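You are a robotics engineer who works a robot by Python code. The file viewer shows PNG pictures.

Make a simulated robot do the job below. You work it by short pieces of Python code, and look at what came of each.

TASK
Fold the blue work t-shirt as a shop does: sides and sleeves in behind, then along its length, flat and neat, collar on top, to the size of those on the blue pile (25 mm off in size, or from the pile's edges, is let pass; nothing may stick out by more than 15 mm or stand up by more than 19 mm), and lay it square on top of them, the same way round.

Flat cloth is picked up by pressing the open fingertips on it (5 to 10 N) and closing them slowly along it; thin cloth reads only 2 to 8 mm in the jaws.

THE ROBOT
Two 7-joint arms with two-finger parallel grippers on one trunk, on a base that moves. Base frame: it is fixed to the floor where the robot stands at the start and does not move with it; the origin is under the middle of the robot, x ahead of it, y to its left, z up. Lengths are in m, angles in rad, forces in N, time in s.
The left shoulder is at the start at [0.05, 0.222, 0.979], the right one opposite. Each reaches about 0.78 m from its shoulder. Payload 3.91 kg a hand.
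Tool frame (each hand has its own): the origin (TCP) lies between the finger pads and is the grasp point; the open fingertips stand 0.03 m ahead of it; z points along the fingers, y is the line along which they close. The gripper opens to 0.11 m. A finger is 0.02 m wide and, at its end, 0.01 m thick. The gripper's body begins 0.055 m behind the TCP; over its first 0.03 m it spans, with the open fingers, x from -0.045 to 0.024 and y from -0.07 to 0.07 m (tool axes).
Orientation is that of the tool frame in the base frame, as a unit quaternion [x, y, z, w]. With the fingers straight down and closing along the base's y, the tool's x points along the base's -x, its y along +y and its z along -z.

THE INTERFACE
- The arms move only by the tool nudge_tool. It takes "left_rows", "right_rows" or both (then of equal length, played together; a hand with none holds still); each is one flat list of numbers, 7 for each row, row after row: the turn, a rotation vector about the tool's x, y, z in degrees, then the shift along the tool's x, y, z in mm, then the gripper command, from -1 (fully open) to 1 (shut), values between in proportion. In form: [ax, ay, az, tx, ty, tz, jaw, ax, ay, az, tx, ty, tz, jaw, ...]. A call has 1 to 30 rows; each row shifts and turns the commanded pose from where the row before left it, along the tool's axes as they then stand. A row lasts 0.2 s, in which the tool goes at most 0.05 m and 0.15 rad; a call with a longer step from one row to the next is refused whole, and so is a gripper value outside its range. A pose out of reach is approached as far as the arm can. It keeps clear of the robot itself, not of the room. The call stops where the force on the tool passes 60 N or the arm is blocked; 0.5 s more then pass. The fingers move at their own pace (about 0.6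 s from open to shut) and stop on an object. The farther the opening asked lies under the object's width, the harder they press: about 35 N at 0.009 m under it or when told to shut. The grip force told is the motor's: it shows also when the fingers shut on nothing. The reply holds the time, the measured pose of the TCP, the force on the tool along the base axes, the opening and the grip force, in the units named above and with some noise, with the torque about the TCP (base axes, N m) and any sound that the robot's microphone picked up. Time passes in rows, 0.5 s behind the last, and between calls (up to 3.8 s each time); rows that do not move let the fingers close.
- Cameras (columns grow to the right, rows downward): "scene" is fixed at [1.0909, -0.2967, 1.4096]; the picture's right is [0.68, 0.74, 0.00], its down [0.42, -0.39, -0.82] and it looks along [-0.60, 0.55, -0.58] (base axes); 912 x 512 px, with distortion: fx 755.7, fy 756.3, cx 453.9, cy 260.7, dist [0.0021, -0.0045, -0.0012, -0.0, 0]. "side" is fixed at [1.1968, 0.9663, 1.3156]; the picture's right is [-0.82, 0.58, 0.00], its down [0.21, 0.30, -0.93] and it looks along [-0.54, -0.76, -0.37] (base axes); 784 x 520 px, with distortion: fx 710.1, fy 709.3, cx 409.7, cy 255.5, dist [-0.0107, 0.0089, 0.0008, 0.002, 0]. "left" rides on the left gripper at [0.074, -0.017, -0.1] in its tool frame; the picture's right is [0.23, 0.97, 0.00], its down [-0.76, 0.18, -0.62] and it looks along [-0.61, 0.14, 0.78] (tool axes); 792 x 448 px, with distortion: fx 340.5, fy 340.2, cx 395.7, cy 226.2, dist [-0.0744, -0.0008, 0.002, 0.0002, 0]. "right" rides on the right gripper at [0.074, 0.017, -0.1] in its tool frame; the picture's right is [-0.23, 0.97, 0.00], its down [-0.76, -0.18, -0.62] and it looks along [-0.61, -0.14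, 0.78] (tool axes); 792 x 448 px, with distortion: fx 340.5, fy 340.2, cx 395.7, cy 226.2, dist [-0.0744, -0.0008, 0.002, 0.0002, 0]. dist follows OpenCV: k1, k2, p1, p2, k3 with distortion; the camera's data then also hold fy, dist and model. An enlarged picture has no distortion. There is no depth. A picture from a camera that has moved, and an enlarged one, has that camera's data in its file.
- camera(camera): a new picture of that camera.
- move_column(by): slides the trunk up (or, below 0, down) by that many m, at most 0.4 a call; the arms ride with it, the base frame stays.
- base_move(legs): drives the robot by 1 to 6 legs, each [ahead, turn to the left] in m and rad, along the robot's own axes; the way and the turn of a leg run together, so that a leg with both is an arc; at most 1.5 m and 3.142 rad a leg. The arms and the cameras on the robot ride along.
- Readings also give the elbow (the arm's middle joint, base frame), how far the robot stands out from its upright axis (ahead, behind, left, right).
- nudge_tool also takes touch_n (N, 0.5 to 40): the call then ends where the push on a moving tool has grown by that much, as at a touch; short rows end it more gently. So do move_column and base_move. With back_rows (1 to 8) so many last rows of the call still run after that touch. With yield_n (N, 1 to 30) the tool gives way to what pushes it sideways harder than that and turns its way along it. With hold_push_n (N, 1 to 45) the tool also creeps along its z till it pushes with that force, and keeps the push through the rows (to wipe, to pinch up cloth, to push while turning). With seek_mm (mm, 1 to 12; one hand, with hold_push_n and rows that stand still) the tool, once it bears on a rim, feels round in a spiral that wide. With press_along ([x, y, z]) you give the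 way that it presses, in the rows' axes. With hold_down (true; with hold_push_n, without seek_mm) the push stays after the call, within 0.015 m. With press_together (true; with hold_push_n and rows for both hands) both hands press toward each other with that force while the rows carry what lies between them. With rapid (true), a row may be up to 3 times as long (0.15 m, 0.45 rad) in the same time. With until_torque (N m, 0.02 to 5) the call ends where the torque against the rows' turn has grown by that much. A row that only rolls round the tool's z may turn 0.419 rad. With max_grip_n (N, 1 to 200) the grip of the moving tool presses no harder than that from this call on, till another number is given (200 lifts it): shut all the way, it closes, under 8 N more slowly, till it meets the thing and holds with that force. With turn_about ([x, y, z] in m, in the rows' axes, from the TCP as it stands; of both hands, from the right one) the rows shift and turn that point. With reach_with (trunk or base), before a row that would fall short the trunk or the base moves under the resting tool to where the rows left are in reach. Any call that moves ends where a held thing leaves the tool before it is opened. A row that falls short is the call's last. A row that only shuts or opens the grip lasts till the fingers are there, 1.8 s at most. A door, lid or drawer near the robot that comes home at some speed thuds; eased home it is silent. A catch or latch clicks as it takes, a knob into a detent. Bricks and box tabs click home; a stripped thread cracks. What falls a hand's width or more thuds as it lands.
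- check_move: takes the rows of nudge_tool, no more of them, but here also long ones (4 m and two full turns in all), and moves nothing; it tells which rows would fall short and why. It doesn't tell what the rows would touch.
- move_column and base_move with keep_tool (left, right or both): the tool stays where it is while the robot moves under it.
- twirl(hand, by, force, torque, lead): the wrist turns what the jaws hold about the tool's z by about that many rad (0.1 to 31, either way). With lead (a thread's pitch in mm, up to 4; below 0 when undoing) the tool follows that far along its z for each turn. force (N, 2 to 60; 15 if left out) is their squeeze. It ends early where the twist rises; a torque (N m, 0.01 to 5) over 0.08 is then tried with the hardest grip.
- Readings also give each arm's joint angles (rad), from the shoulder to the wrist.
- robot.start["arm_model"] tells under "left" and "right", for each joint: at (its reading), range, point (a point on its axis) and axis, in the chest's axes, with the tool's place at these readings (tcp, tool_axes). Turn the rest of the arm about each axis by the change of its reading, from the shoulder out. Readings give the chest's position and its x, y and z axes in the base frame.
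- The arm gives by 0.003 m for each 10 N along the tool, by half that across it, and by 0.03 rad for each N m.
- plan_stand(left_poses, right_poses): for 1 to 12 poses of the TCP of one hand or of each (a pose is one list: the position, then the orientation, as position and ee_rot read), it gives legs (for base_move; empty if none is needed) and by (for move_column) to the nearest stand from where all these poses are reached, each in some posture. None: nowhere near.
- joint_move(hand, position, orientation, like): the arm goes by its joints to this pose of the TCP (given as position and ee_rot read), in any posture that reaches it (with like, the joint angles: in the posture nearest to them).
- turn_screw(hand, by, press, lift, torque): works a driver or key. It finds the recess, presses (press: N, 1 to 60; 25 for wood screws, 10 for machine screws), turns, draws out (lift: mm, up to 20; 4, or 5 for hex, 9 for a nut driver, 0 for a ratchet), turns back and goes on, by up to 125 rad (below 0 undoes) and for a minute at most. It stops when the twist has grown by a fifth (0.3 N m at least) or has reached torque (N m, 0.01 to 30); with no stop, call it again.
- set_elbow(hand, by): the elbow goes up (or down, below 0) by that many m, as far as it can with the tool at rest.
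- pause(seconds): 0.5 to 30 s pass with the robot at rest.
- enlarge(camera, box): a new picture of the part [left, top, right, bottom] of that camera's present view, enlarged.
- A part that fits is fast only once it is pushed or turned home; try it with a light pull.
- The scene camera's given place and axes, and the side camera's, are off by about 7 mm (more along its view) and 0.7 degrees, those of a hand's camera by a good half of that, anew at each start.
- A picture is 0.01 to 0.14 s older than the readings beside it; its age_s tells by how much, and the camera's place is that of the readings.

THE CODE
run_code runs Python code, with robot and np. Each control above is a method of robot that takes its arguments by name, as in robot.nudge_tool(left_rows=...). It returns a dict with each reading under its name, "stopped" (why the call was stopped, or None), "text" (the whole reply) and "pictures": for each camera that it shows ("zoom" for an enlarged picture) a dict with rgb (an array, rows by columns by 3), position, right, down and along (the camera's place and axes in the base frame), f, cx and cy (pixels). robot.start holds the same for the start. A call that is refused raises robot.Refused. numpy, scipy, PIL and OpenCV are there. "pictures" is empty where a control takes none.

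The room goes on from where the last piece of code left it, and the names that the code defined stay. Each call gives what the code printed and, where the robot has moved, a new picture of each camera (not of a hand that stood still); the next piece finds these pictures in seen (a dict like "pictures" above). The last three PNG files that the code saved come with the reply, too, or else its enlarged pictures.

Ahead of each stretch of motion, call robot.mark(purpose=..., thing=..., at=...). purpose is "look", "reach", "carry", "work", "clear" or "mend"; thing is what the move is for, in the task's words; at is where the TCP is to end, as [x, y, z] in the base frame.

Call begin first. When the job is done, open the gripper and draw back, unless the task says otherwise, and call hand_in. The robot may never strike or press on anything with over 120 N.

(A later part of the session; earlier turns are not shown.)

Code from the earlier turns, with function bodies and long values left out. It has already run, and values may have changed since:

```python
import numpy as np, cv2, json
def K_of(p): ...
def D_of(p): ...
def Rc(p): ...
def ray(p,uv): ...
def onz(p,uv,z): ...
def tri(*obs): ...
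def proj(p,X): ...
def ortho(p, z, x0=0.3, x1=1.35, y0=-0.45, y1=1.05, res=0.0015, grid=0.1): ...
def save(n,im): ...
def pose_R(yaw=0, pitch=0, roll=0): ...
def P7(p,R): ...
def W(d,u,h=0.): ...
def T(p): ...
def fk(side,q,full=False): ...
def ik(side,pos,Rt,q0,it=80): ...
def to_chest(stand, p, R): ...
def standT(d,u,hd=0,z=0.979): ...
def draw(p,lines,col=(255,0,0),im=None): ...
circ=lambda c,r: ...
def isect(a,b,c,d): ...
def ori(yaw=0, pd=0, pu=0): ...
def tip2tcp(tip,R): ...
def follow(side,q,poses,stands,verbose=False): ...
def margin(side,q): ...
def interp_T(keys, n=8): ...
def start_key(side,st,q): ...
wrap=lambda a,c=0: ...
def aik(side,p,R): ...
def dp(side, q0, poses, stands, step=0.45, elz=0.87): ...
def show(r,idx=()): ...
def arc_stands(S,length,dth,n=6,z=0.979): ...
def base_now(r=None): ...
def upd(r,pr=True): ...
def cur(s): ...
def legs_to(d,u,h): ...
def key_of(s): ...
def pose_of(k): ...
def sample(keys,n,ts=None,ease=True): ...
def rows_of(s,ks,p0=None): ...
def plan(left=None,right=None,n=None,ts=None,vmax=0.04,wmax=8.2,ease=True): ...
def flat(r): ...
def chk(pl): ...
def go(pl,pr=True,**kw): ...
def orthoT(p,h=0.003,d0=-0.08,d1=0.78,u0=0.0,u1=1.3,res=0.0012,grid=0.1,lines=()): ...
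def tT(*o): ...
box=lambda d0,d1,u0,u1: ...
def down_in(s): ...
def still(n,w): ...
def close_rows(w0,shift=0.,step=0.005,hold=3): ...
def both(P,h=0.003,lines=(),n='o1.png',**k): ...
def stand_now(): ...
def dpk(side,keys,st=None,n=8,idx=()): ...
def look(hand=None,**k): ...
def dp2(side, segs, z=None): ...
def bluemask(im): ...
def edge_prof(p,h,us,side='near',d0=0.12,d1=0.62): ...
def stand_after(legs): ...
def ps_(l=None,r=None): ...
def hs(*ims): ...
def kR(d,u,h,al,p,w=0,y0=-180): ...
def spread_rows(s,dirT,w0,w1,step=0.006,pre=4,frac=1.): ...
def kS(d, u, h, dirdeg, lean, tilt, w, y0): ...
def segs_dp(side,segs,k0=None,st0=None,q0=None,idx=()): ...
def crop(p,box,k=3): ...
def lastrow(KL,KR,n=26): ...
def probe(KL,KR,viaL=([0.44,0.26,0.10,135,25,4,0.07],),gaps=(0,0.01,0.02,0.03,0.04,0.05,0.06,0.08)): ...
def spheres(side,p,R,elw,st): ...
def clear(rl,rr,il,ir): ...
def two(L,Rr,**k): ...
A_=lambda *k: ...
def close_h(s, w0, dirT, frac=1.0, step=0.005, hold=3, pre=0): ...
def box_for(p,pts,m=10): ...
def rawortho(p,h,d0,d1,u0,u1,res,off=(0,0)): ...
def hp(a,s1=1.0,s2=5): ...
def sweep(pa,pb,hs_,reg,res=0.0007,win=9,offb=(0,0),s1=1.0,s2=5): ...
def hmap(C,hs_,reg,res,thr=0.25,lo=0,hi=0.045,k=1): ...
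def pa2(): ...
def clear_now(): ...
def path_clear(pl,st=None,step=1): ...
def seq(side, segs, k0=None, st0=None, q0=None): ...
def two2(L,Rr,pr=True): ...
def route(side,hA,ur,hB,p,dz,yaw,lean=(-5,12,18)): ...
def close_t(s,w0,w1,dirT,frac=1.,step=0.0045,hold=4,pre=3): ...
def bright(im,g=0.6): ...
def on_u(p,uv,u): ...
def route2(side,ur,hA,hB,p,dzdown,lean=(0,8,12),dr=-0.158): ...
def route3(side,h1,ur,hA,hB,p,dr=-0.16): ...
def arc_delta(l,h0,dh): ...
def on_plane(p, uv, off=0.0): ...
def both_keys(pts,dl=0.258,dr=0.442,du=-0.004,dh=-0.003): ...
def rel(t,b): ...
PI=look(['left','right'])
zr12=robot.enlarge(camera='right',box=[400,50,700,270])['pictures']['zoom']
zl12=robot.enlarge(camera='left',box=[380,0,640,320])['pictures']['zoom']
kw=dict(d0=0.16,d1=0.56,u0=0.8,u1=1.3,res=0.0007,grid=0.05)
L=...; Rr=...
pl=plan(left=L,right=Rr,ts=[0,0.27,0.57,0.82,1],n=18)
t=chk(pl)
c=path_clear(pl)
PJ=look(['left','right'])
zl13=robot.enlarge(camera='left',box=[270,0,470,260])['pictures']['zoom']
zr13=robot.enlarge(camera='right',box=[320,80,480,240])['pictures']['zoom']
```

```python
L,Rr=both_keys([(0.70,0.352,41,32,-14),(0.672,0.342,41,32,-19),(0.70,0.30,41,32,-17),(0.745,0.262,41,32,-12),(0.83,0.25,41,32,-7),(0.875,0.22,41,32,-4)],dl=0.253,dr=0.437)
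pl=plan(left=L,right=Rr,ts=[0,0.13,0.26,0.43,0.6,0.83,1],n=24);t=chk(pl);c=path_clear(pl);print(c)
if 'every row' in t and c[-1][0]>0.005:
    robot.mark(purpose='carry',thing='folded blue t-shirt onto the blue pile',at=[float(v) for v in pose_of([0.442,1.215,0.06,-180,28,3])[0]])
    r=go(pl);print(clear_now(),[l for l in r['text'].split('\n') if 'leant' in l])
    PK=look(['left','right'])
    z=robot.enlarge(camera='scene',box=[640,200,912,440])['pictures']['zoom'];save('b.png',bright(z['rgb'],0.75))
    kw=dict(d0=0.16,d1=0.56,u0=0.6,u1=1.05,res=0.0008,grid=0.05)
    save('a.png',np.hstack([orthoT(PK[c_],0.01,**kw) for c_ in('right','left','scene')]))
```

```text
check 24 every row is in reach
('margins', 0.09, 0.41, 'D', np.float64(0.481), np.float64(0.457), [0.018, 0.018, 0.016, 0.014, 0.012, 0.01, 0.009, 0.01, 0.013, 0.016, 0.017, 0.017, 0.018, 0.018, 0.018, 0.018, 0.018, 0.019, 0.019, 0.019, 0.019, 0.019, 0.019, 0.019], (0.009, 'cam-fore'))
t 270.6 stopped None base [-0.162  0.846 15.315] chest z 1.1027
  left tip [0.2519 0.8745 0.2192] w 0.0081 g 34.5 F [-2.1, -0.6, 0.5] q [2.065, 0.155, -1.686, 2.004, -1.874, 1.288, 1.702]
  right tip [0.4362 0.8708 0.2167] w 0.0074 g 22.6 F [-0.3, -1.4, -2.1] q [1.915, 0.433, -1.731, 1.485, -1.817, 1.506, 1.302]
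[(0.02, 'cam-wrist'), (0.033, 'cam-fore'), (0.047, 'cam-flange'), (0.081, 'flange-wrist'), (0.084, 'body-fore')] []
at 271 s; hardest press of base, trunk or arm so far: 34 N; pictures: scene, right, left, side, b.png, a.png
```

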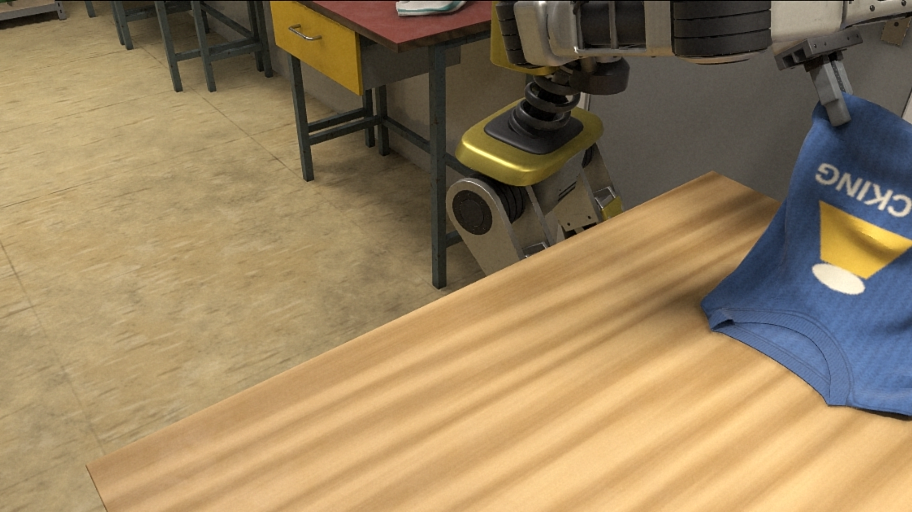

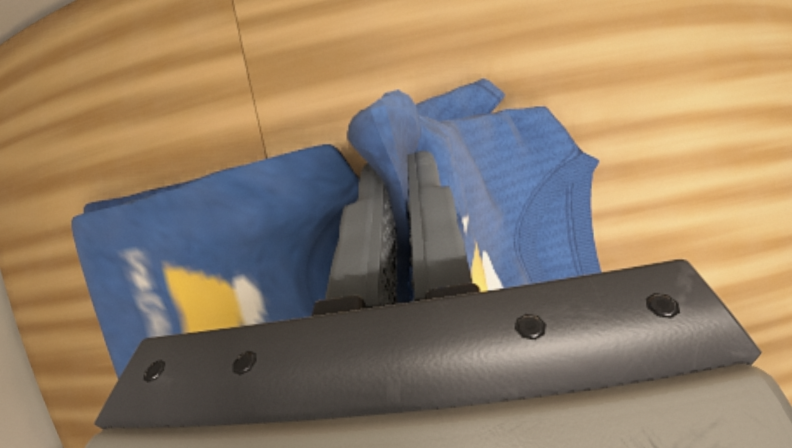

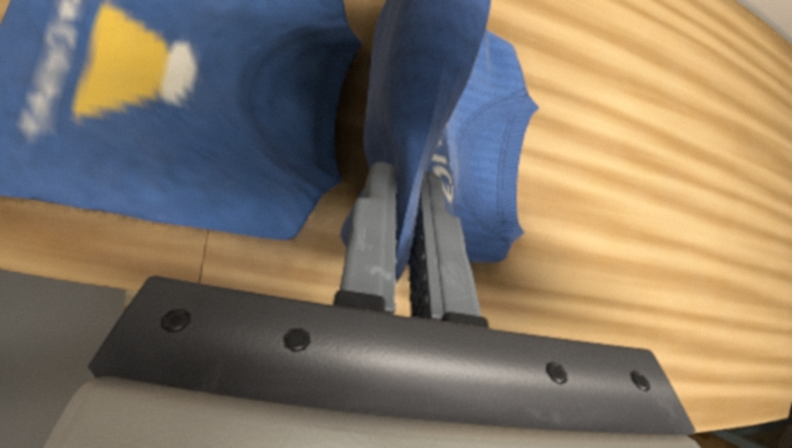

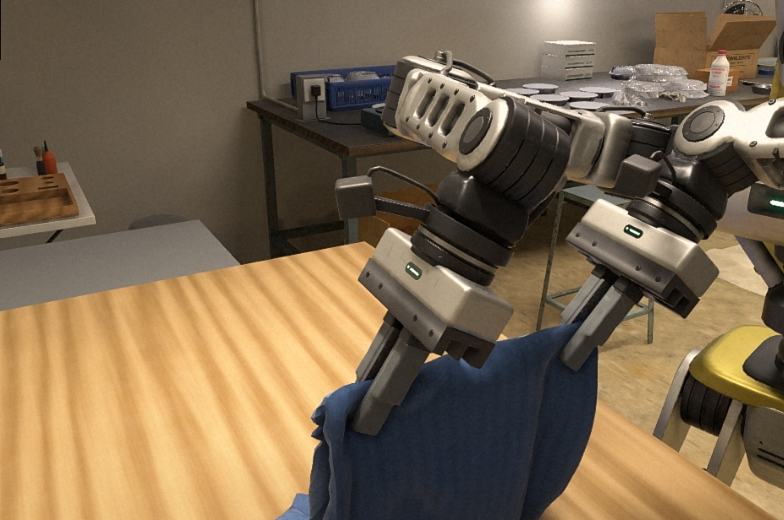

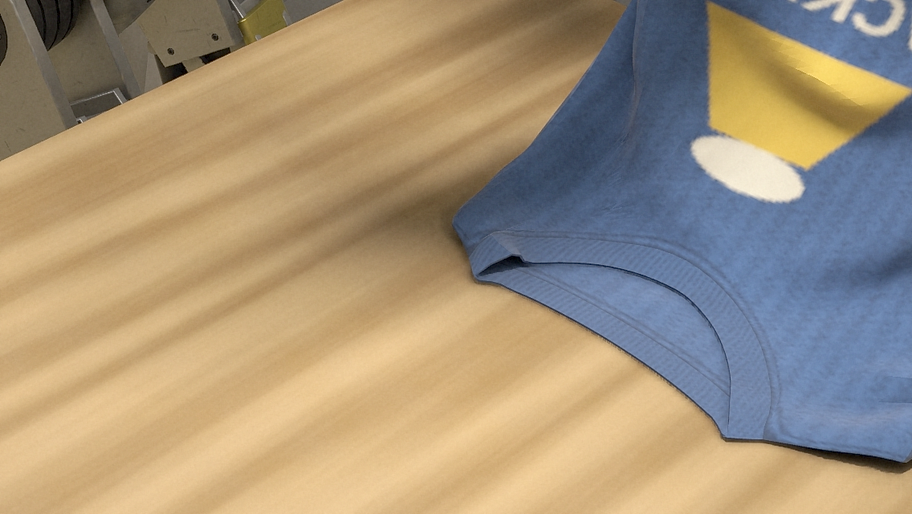

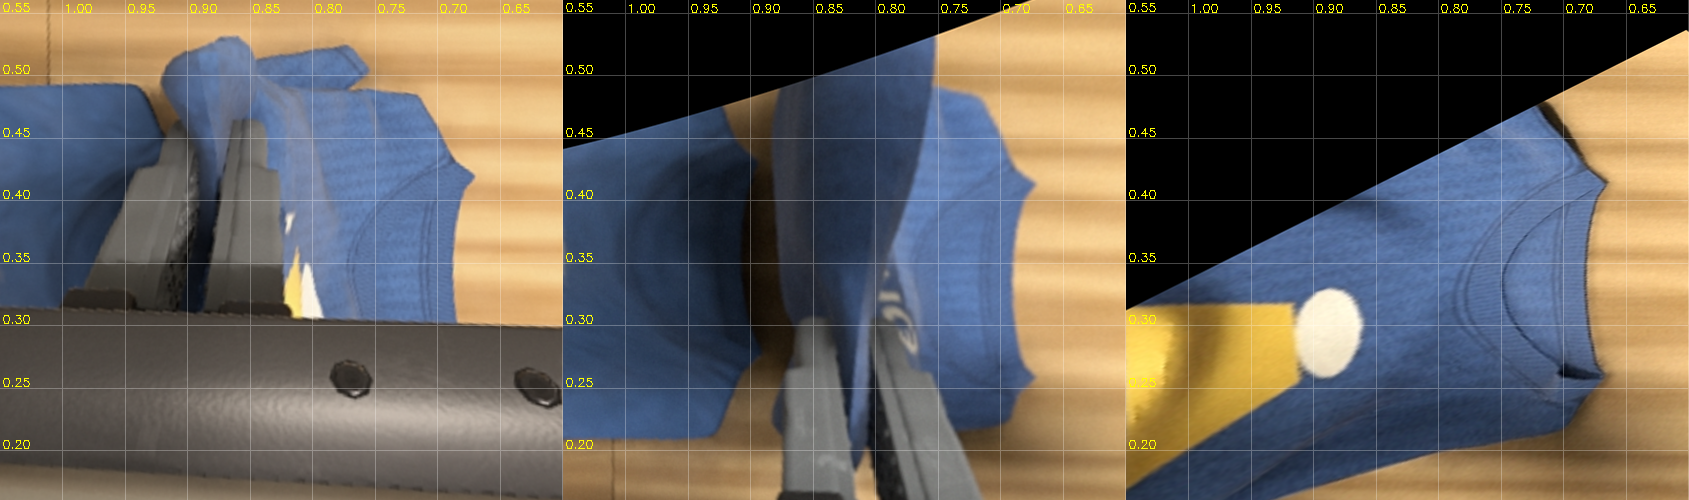

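```python
zr14=robot.enlarge(camera='right',box=[400,60,560,160])['pictures']['zoom'];save('a.png',bright(zr14['rgb'],0.85))
zd14=robot.enlarge(camera='side',box=[250,380,430,520])['pictures']['zoom'];save('b.png',bright(zd14['rgb'],0.6))
zl14=robot.enlarge(camera='left',box=[320,130,540,300])['pictures']['zoom'];save('c.png',bright(zl14['rgb'],0.7))
print(tT((PK['right'],(485,79)),(PK['side'],(277,518))),tT((PK['right'],(505,94)),(PK['side'],(296,494))))
```

```text
(array([0.4887, 0.803 , 0.1052]), [0.0108, 0.0108]) (array([0.4707, 0.796 , 0.1177]), [0.0128, 0.0128])
at 271 s; hardest press of base, trunk or arm so far: 34 N; pictures: a.png, b.png, c.png
```

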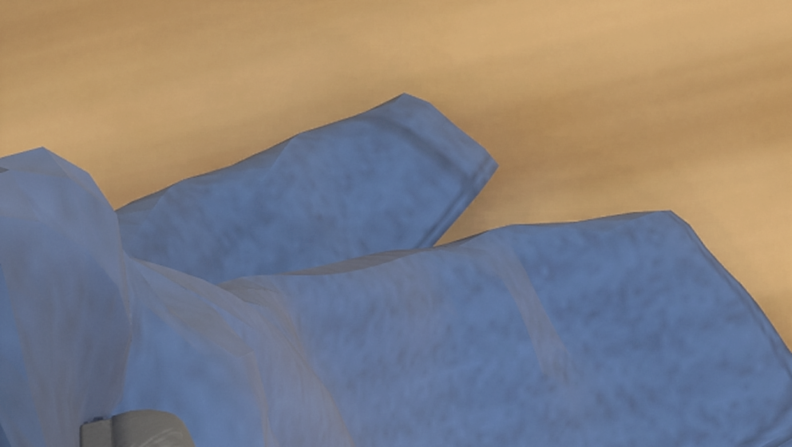

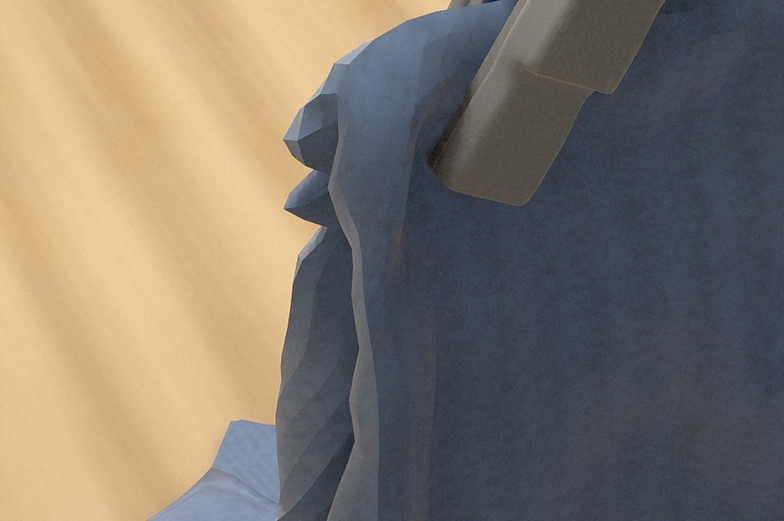

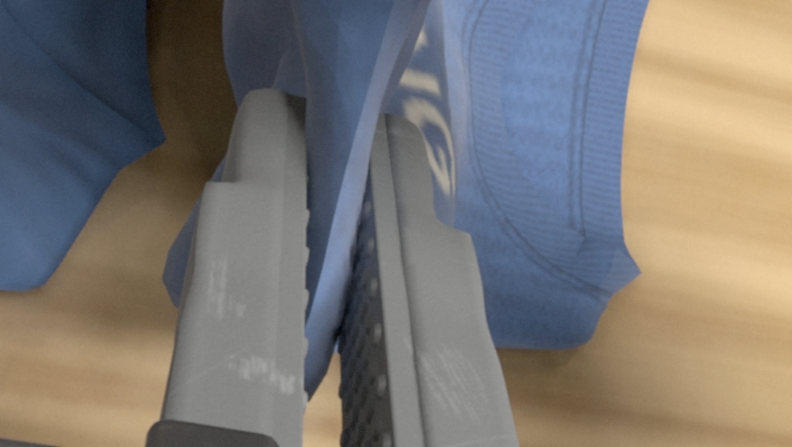

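```python
L,Rr=both_keys([(0.93,0.187,41,32,0),(0.99,0.13,40,31,3),(1.04,0.072,40,31,5)],dl=0.256,dr=0.44)
pl=plan(left=L,right=Rr,n=11);t=chk(pl);c=path_clear(pl);print(c)
if 'every row' in t and c[-1][0]>0.012:
    r=go(pl);print(clear_now(),[l for l in r['text'].split('\n') if 'leant' in l])
    PL=look(['left','right'])
    z=robot.enlarge(camera='scene',box=[680,170,912,410])['pictures']['zoom'];save('b.png',bright(z['rgb'],0.75))
    kw=dict(d0=0.16,d1=0.56,u0=0.66,u1=1.12,res=0.0008,grid=0.05)
    save('a.png',np.hstack([orthoT(PL[c_],0.012,**kw) for c_ in('right','left','scene')]))
```

```text
check 11 every row is in reach
('margins', 0.3, 0.38, 'D', np.float64(0.342), np.float64(0.536), [0.02, 0.02, 0.02, 0.02, 0.021, 0.021, 0.022, 0.022, 0.022, 0.022, 0.022], (0.02, 'cam-wrist'))
t 274.0 stopped None base [-0.162  0.846 15.315] chest z 1.1022
  left tip [0.256  1.0406 0.0734] w 0.0081 g 34.9 F [-1.1, 0.1, 1.5] q [1.857, 0.513, -2.096, 2.197, -2.358, 1.178, 1.686]
  right tip [0.4405 1.0357 0.07  ] w 0.0077 g 22.8 F [-0.1, -2.7, -2.7] q [1.593, -0.028, -1.794, 0.976, -1.948, 1.178, 1.414]
[(0.023, 'cam-wrist'), (0.036, 'cam-fore'), (0.048, 'cam-flange'), (0.082, 'flange-wrist'), (0.09, 'flange-fore')] []
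at 274 s; hardest press of base, trunk or arm so far: 34 N; pictures: scene, right, left, side, b.png, a.png
```

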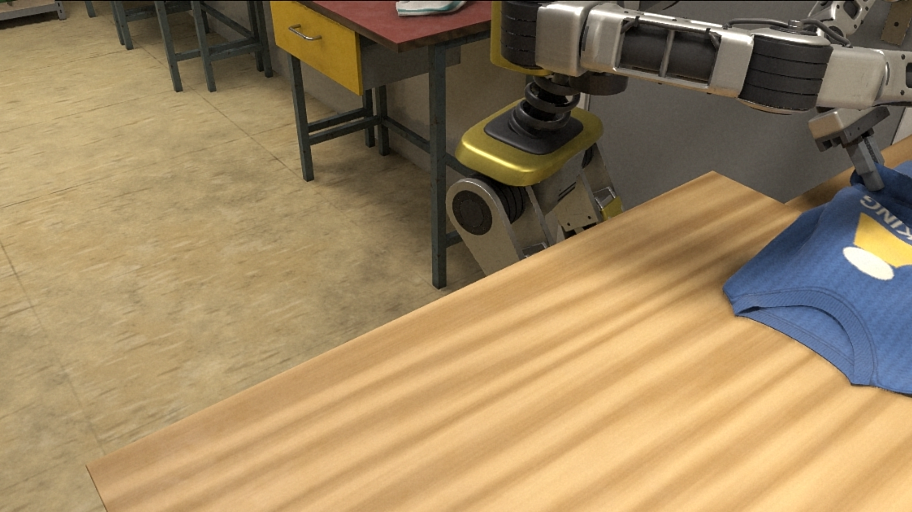

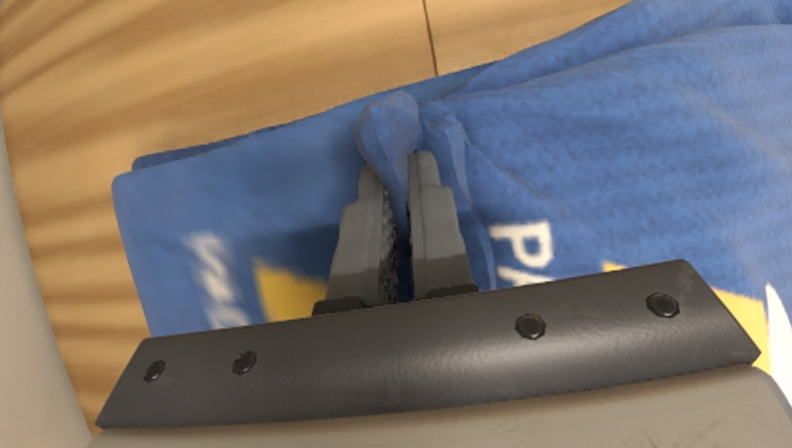

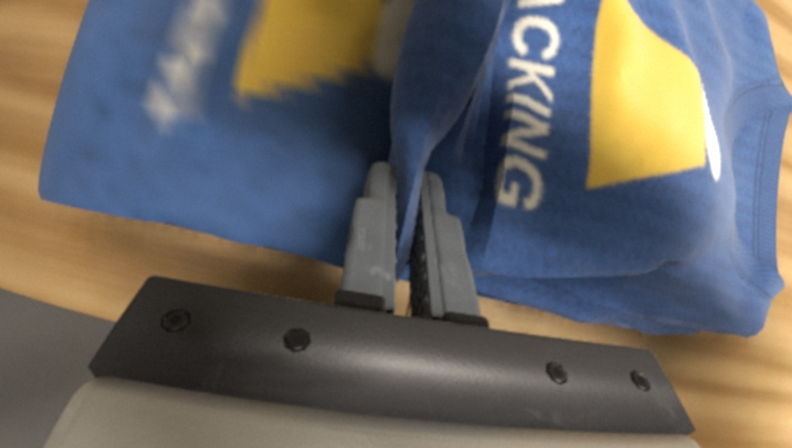

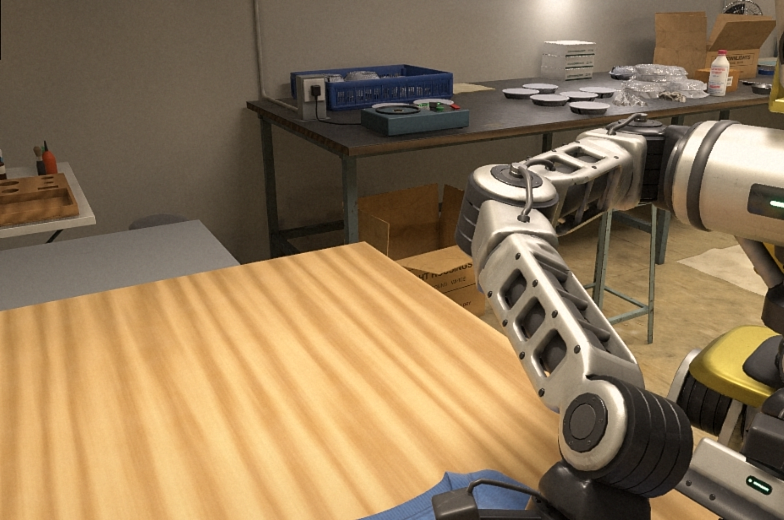

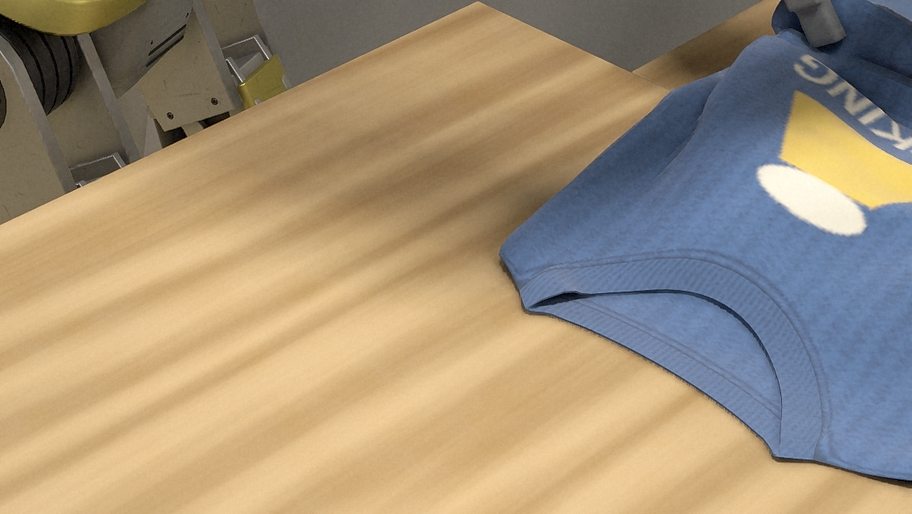

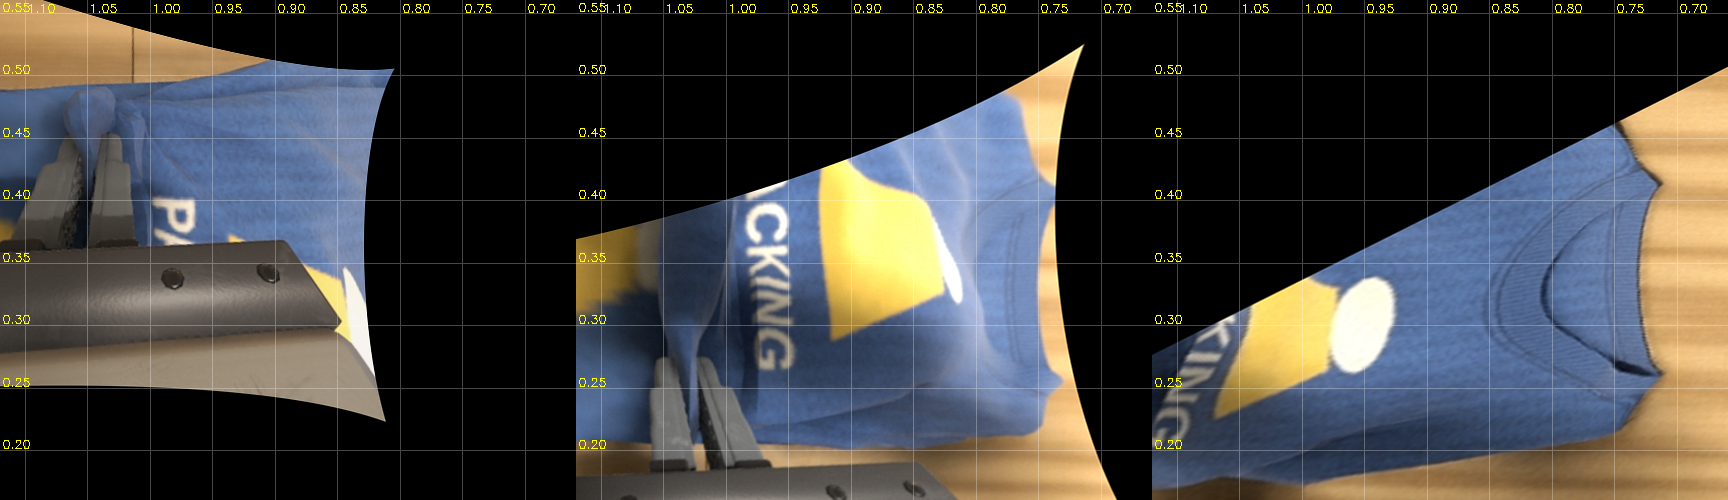

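```python
robot.mark(purpose='mend',thing='hem corner of the blue t-shirt that sticks out',at=[float(v) for v in pose_of([0.50,0.80,0.075,-180,27,2])[0]])
pl=plan(right=[[0.44,1.036,0.066,-180,31,5,0.03],[0.44,1.036,0.066,-180,31,5,0.03],[0.445,1.03,0.115,-180,30,5,0.03],[0.475,0.92,0.125,-180,28,3,0.02],[0.50,0.80,0.085,-180,27,2,0.0]],ts=[0,0.13,0.2,0.42,0.72,1],n=17,ease=False);t=chk(pl);c=path_clear(pl);print(c)
if 'every row' in t and c[-1][0]>0.012:
    r=go(pl);print(clear_now(),[l for l in r['text'].split('\n') if 'leant' in l])
    PM=look(['left','right'])
    kw=dict(d0=0.36,d1=0.58,u0=0.68,u1=1.08,res=0.0004,grid=0.02)
    save('a.png',orthoT(PM['right'],0.008,**kw))
```

```text
check 17 every row is in reach
('margins', 0.3, 0.38, 'D', np.float64(0.298), np.float64(0.536), [0.021, 0.021, 0.021, 0.022, 0.029, 0.04, 0.049, 0.057, 0.07, 0.087, 0.107, 0.127, 0.146, 0.164, 0.183, 0.202, 0.224], (0.021, 'cam-wrist'))
t 277.9 stopped None base [-0.162  0.846 15.315] chest z 1.1029
  left tip [0.256  1.0408 0.0734] w 0.0081 g 34.4 F [-1.5, -0.7, 1.2] q [1.855, 0.511, -2.096, 2.197, -2.36, 1.18, 1.688]
  right tip [0.4997 0.801  0.0856] w 0.0 g 25.4 F [-0.7, -0.1, -2.0] q [1.66, 0.613, -1.785, 1.358, -1.876, 1.159, 1.108]
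[(0.223, 'cam-wrist'), (0.233, 'body-body'), (0.234, 'body-wrist'), (0.235, 'cam-body'), (0.236, 'cam-fore')] []
at 278 s; hardest press of base, trunk or arm so far: 34 N; pictures: scene, right, side, a.png
```

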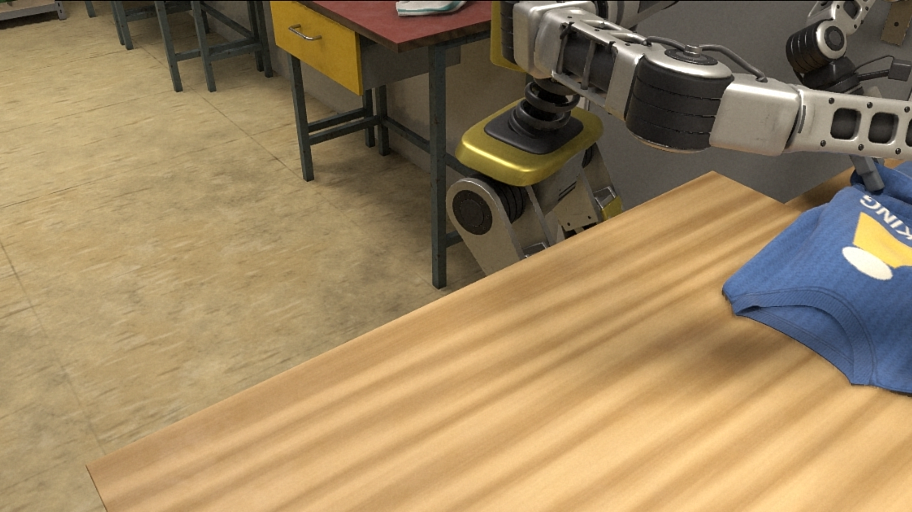

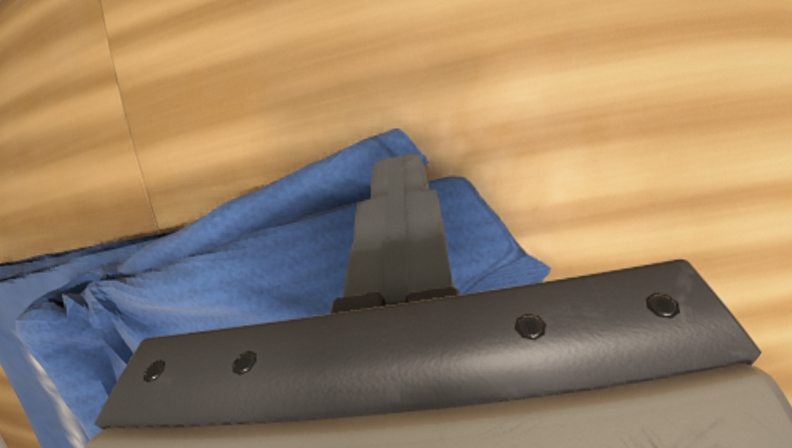

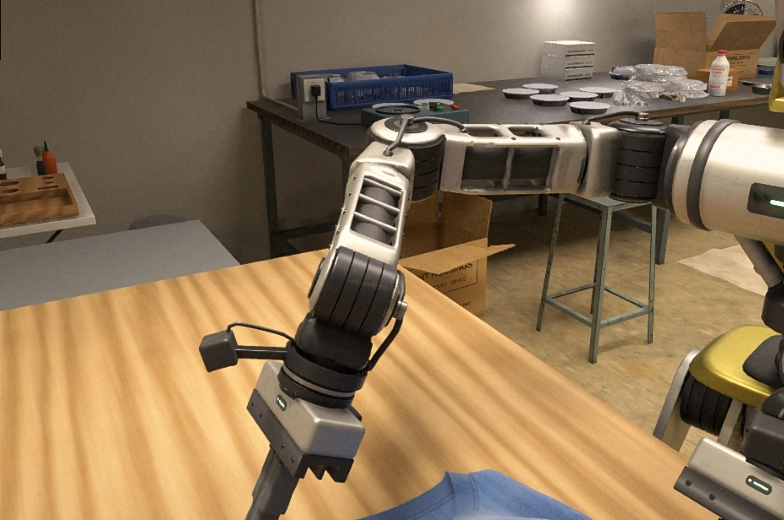

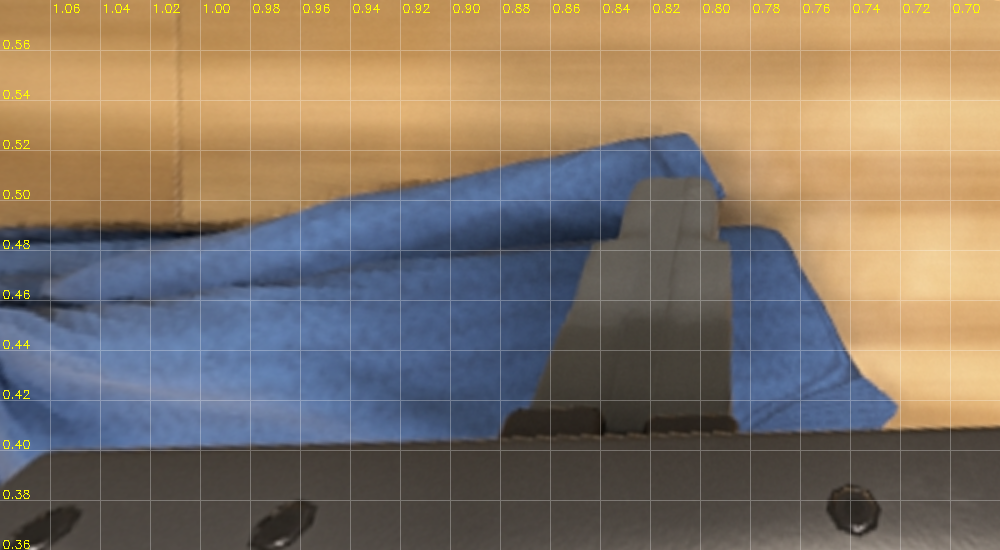

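```python
z=robot.enlarge(camera='right',box=[200,100,500,270])['pictures']['zoom'];save('a.png',bright(z['rgb'],0.75))
z=robot.enlarge(camera='right',box=[0,200,280,420])['pictures']['zoom'];save('b.png',bright(z['rgb'],0.75))
save('c.png',bright(PM['left']['rgb'],0.85))
print(T(PM['right']['position']))
```

```text
[0.50525429 0.78021529 0.2346    ]
at 278 s; hardest press of base, trunk or arm so far: 34 N; pictures: a.png, b.png, c.png
```

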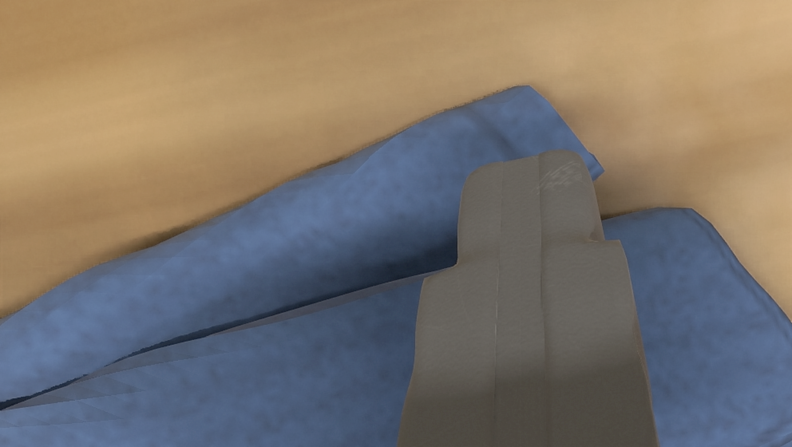

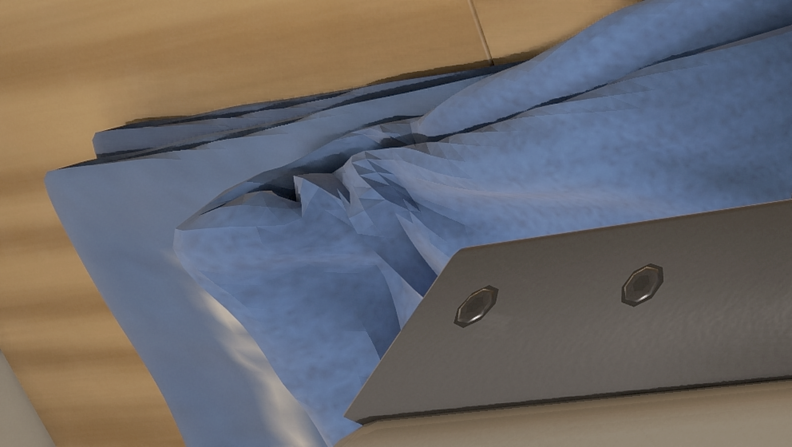

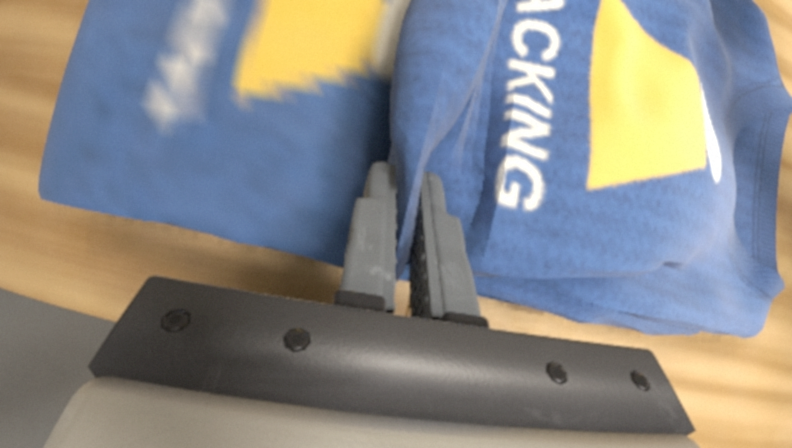

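```python
K=[0.521,0.826,0.0095,-180,25,0,0]
pl=plan(right=[[0.519,0.823,0.035,-180,25,0,0],K],ts=[0,0.55,1],n=7);t=chk(pl);r=go(pl)
pl=plan(right=[[0.476,0.82,0.009,-180,25,0,0]],n=8);t=chk(pl)
robot.mark(purpose='mend',thing='hem corner of the blue t-shirt that sticks out',at=[float(v) for v in pose_of([0.476,0.82,0.009,-180,25,0])[0]])
pre_=robot.camera(camera='right')['pictures']['right'];save('b.png',pre_['rgb'])
if abs(r['right_contact_force'][2])<9:
    r=go(pl)
    PN=look(['right']);save('a.png',orthoT(PN['right'],0.008,d0=0.38,d1=0.56,u0=0.70,u1=1.0,res=0.0004,grid=0.02))
```

```text
check 7 every row is in reach
t 279.7 stopped None base [-0.162  0.846 15.315] chest z 1.1029
  left tip [0.256  1.0405 0.0734] w 0.0081 g 34.8 F [-1.7, -0.7, 1.1] q [1.855, 0.511, -2.096, 2.197, -2.36, 1.178, 1.688]
  right tip [0.521  0.8252 0.01  ] w 0.0 g 25.7 F [0.0, 0.4, -0.6] q [1.506, 0.421, -1.799, 1.051, -1.88, 1.072, 1.044]
check 8 every row is in reach
t 281.5 stopped None base [-0.162  0.846 15.315] chest z 1.0996
  left tip [0.2561 1.0403 0.0732] w 0.0081 g 34.2 F [-1.1, -0.8, 1.4] q [1.862, 0.513, -2.093, 2.199, -2.349, 1.18, 1.682]
  right tip [0.4762 0.8197 0.0098] w 0.0 g 25.8 F [0.6, -2.0, -1.6] q [1.564, 0.536, -1.868, 1.351, -1.939, 1.096, 1.234]
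at 282 s; hardest press of base, trunk or arm so far: 34 N; pictures: scene, right, side, b.png, a.png
```

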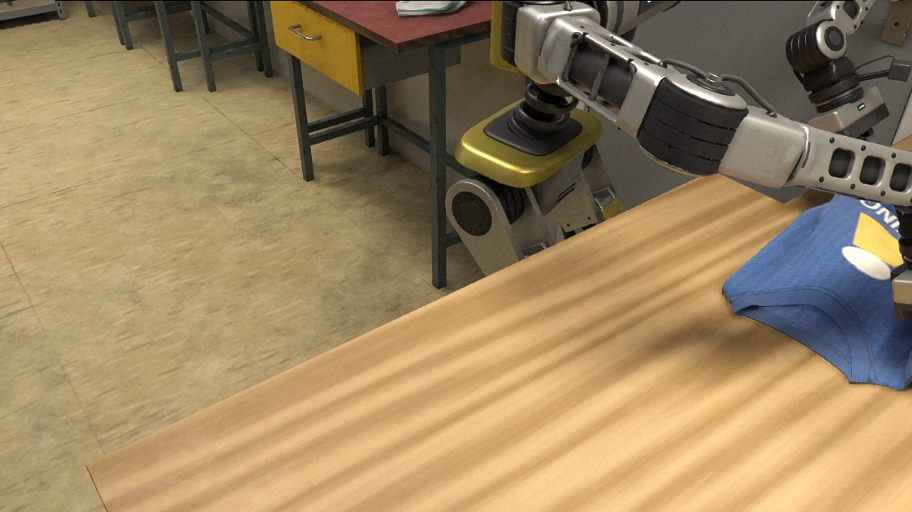

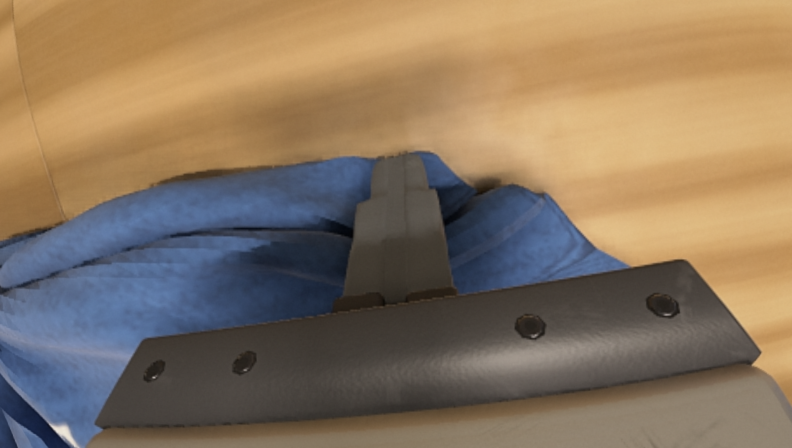

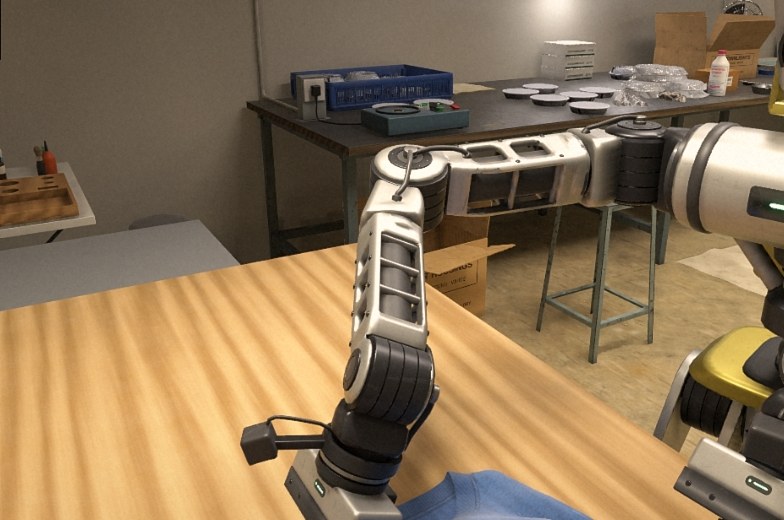

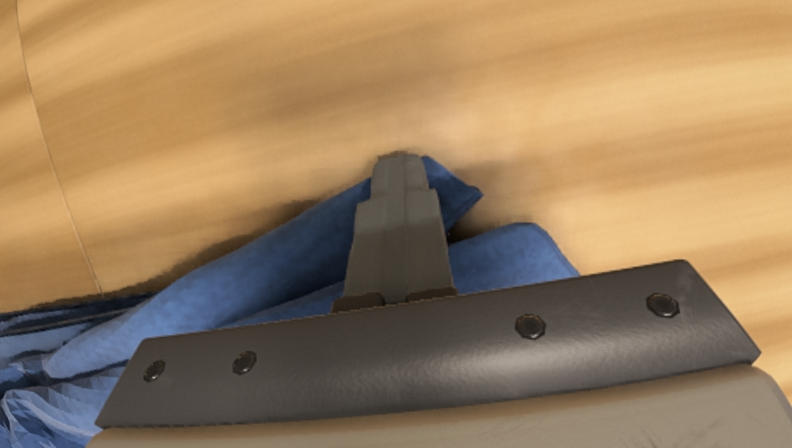

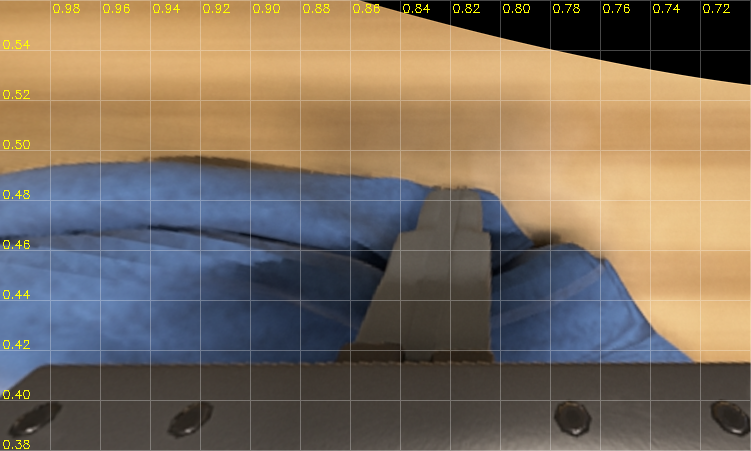

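```python
PO=look(['left'])
z=robot.enlarge(camera='left',box=[540,0,792,200])['pictures']['zoom'];save('a.png',np.hstack([bright(z['rgb'],0.9),cv2.resize(PM['left']['rgb'][0:200,540:792],None,fx=z['rgb'].shape[0]/200,fy=z['rgb'].shape[0]/200)]))
z=robot.enlarge(camera='scene',box=[740,250,912,400])['pictures']['zoom'];save('b.png',bright(z['rgb'],0.75))
z=robot.enlarge(camera='right',box=[230,130,600,320])['pictures']['zoom'];save('c.png',bright(z['rgb'],0.65))
```

```text
at 282 s; hardest press of base, trunk or arm so far: 34 N; pictures: a.png, b.png, c.png
```

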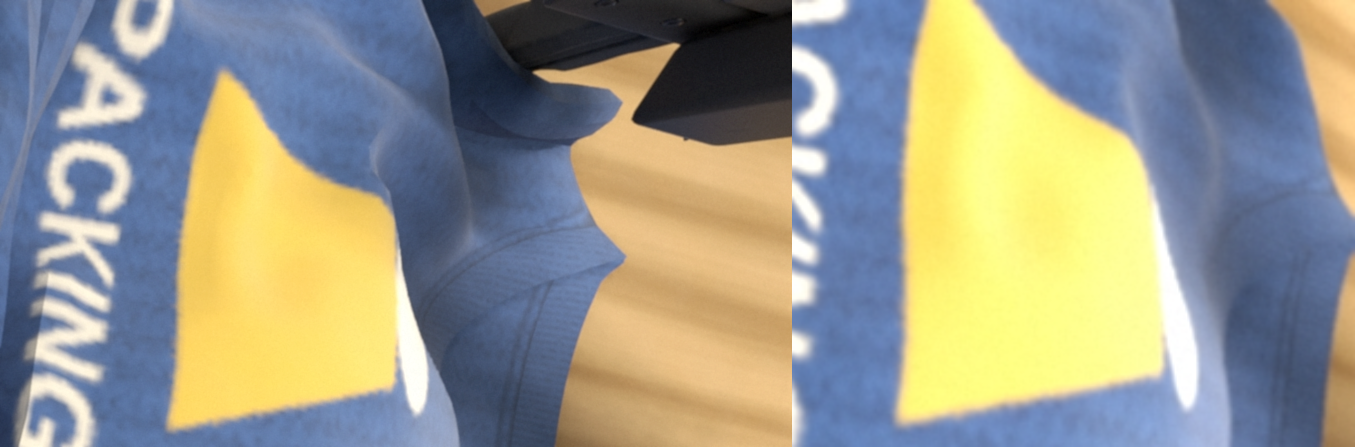

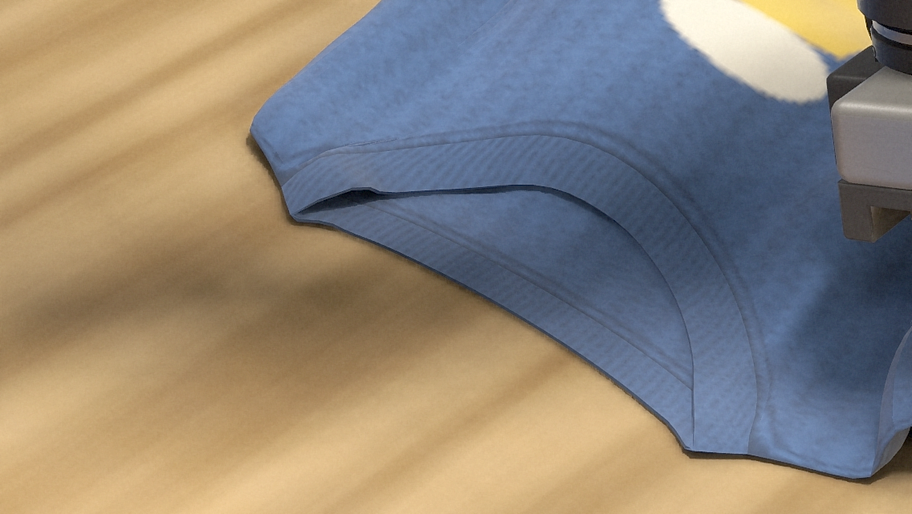

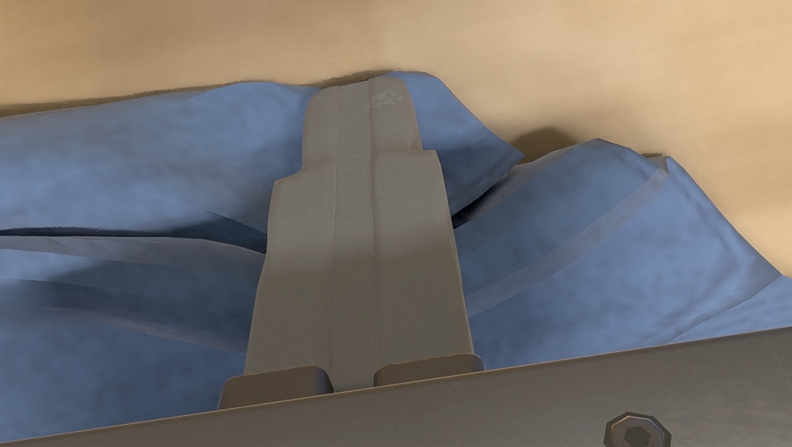

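```python
pl=plan(right=[[0.463,0.82,0.009,-180,25,0,0],[0.463,0.82,0.009,-180,25,0,0.0],[0.47,0.82,0.04,-180,25,0,0.0],[0.485,0.83,0.085,-180,25,0,0.06]],ts=[0,0.3,0.4,0.68,1],n=11,ease=False);t=chk(pl);r=go(pl)
PP=look(['right','left']);save('a.png',orthoT(PP['right'],0.015,d0=0.38,d1=0.56,u0=0.70,u1=1.08,res=0.0004,grid=0.02))
z=robot.enlarge(camera='right',box=[230,110,600,320])['pictures']['zoom'];save('c.png',bright(z['rgb'],0.7))
z=robot.enlarge(camera='left',box=[540,0,792,200])['pictures']['zoom'];save('b.png',bright(z['rgb'],0.9))
```

```text
check 11 every row is in reach
t 284.2 stopped None base [-0.162  0.846 15.315] chest z 1.0996
  left tip [0.2561 1.0403 0.0729] w 0.0081 g 34.8 F [-0.9, -1.1, 1.4] q [1.862, 0.513, -2.093, 2.199, -2.349, 1.18, 1.684]
  right tip [0.4854 0.8303 0.084 ] w 0.0601 g 0.0 F [-1.7, -2.1, -1.4] q [1.674, 0.511, -1.792, 1.312, -1.834, 1.234, 1.14]
at 284 s; hardest press of base, trunk or arm so far: 34 N; pictures: scene, right, side, a.png, c.png, b.png
```

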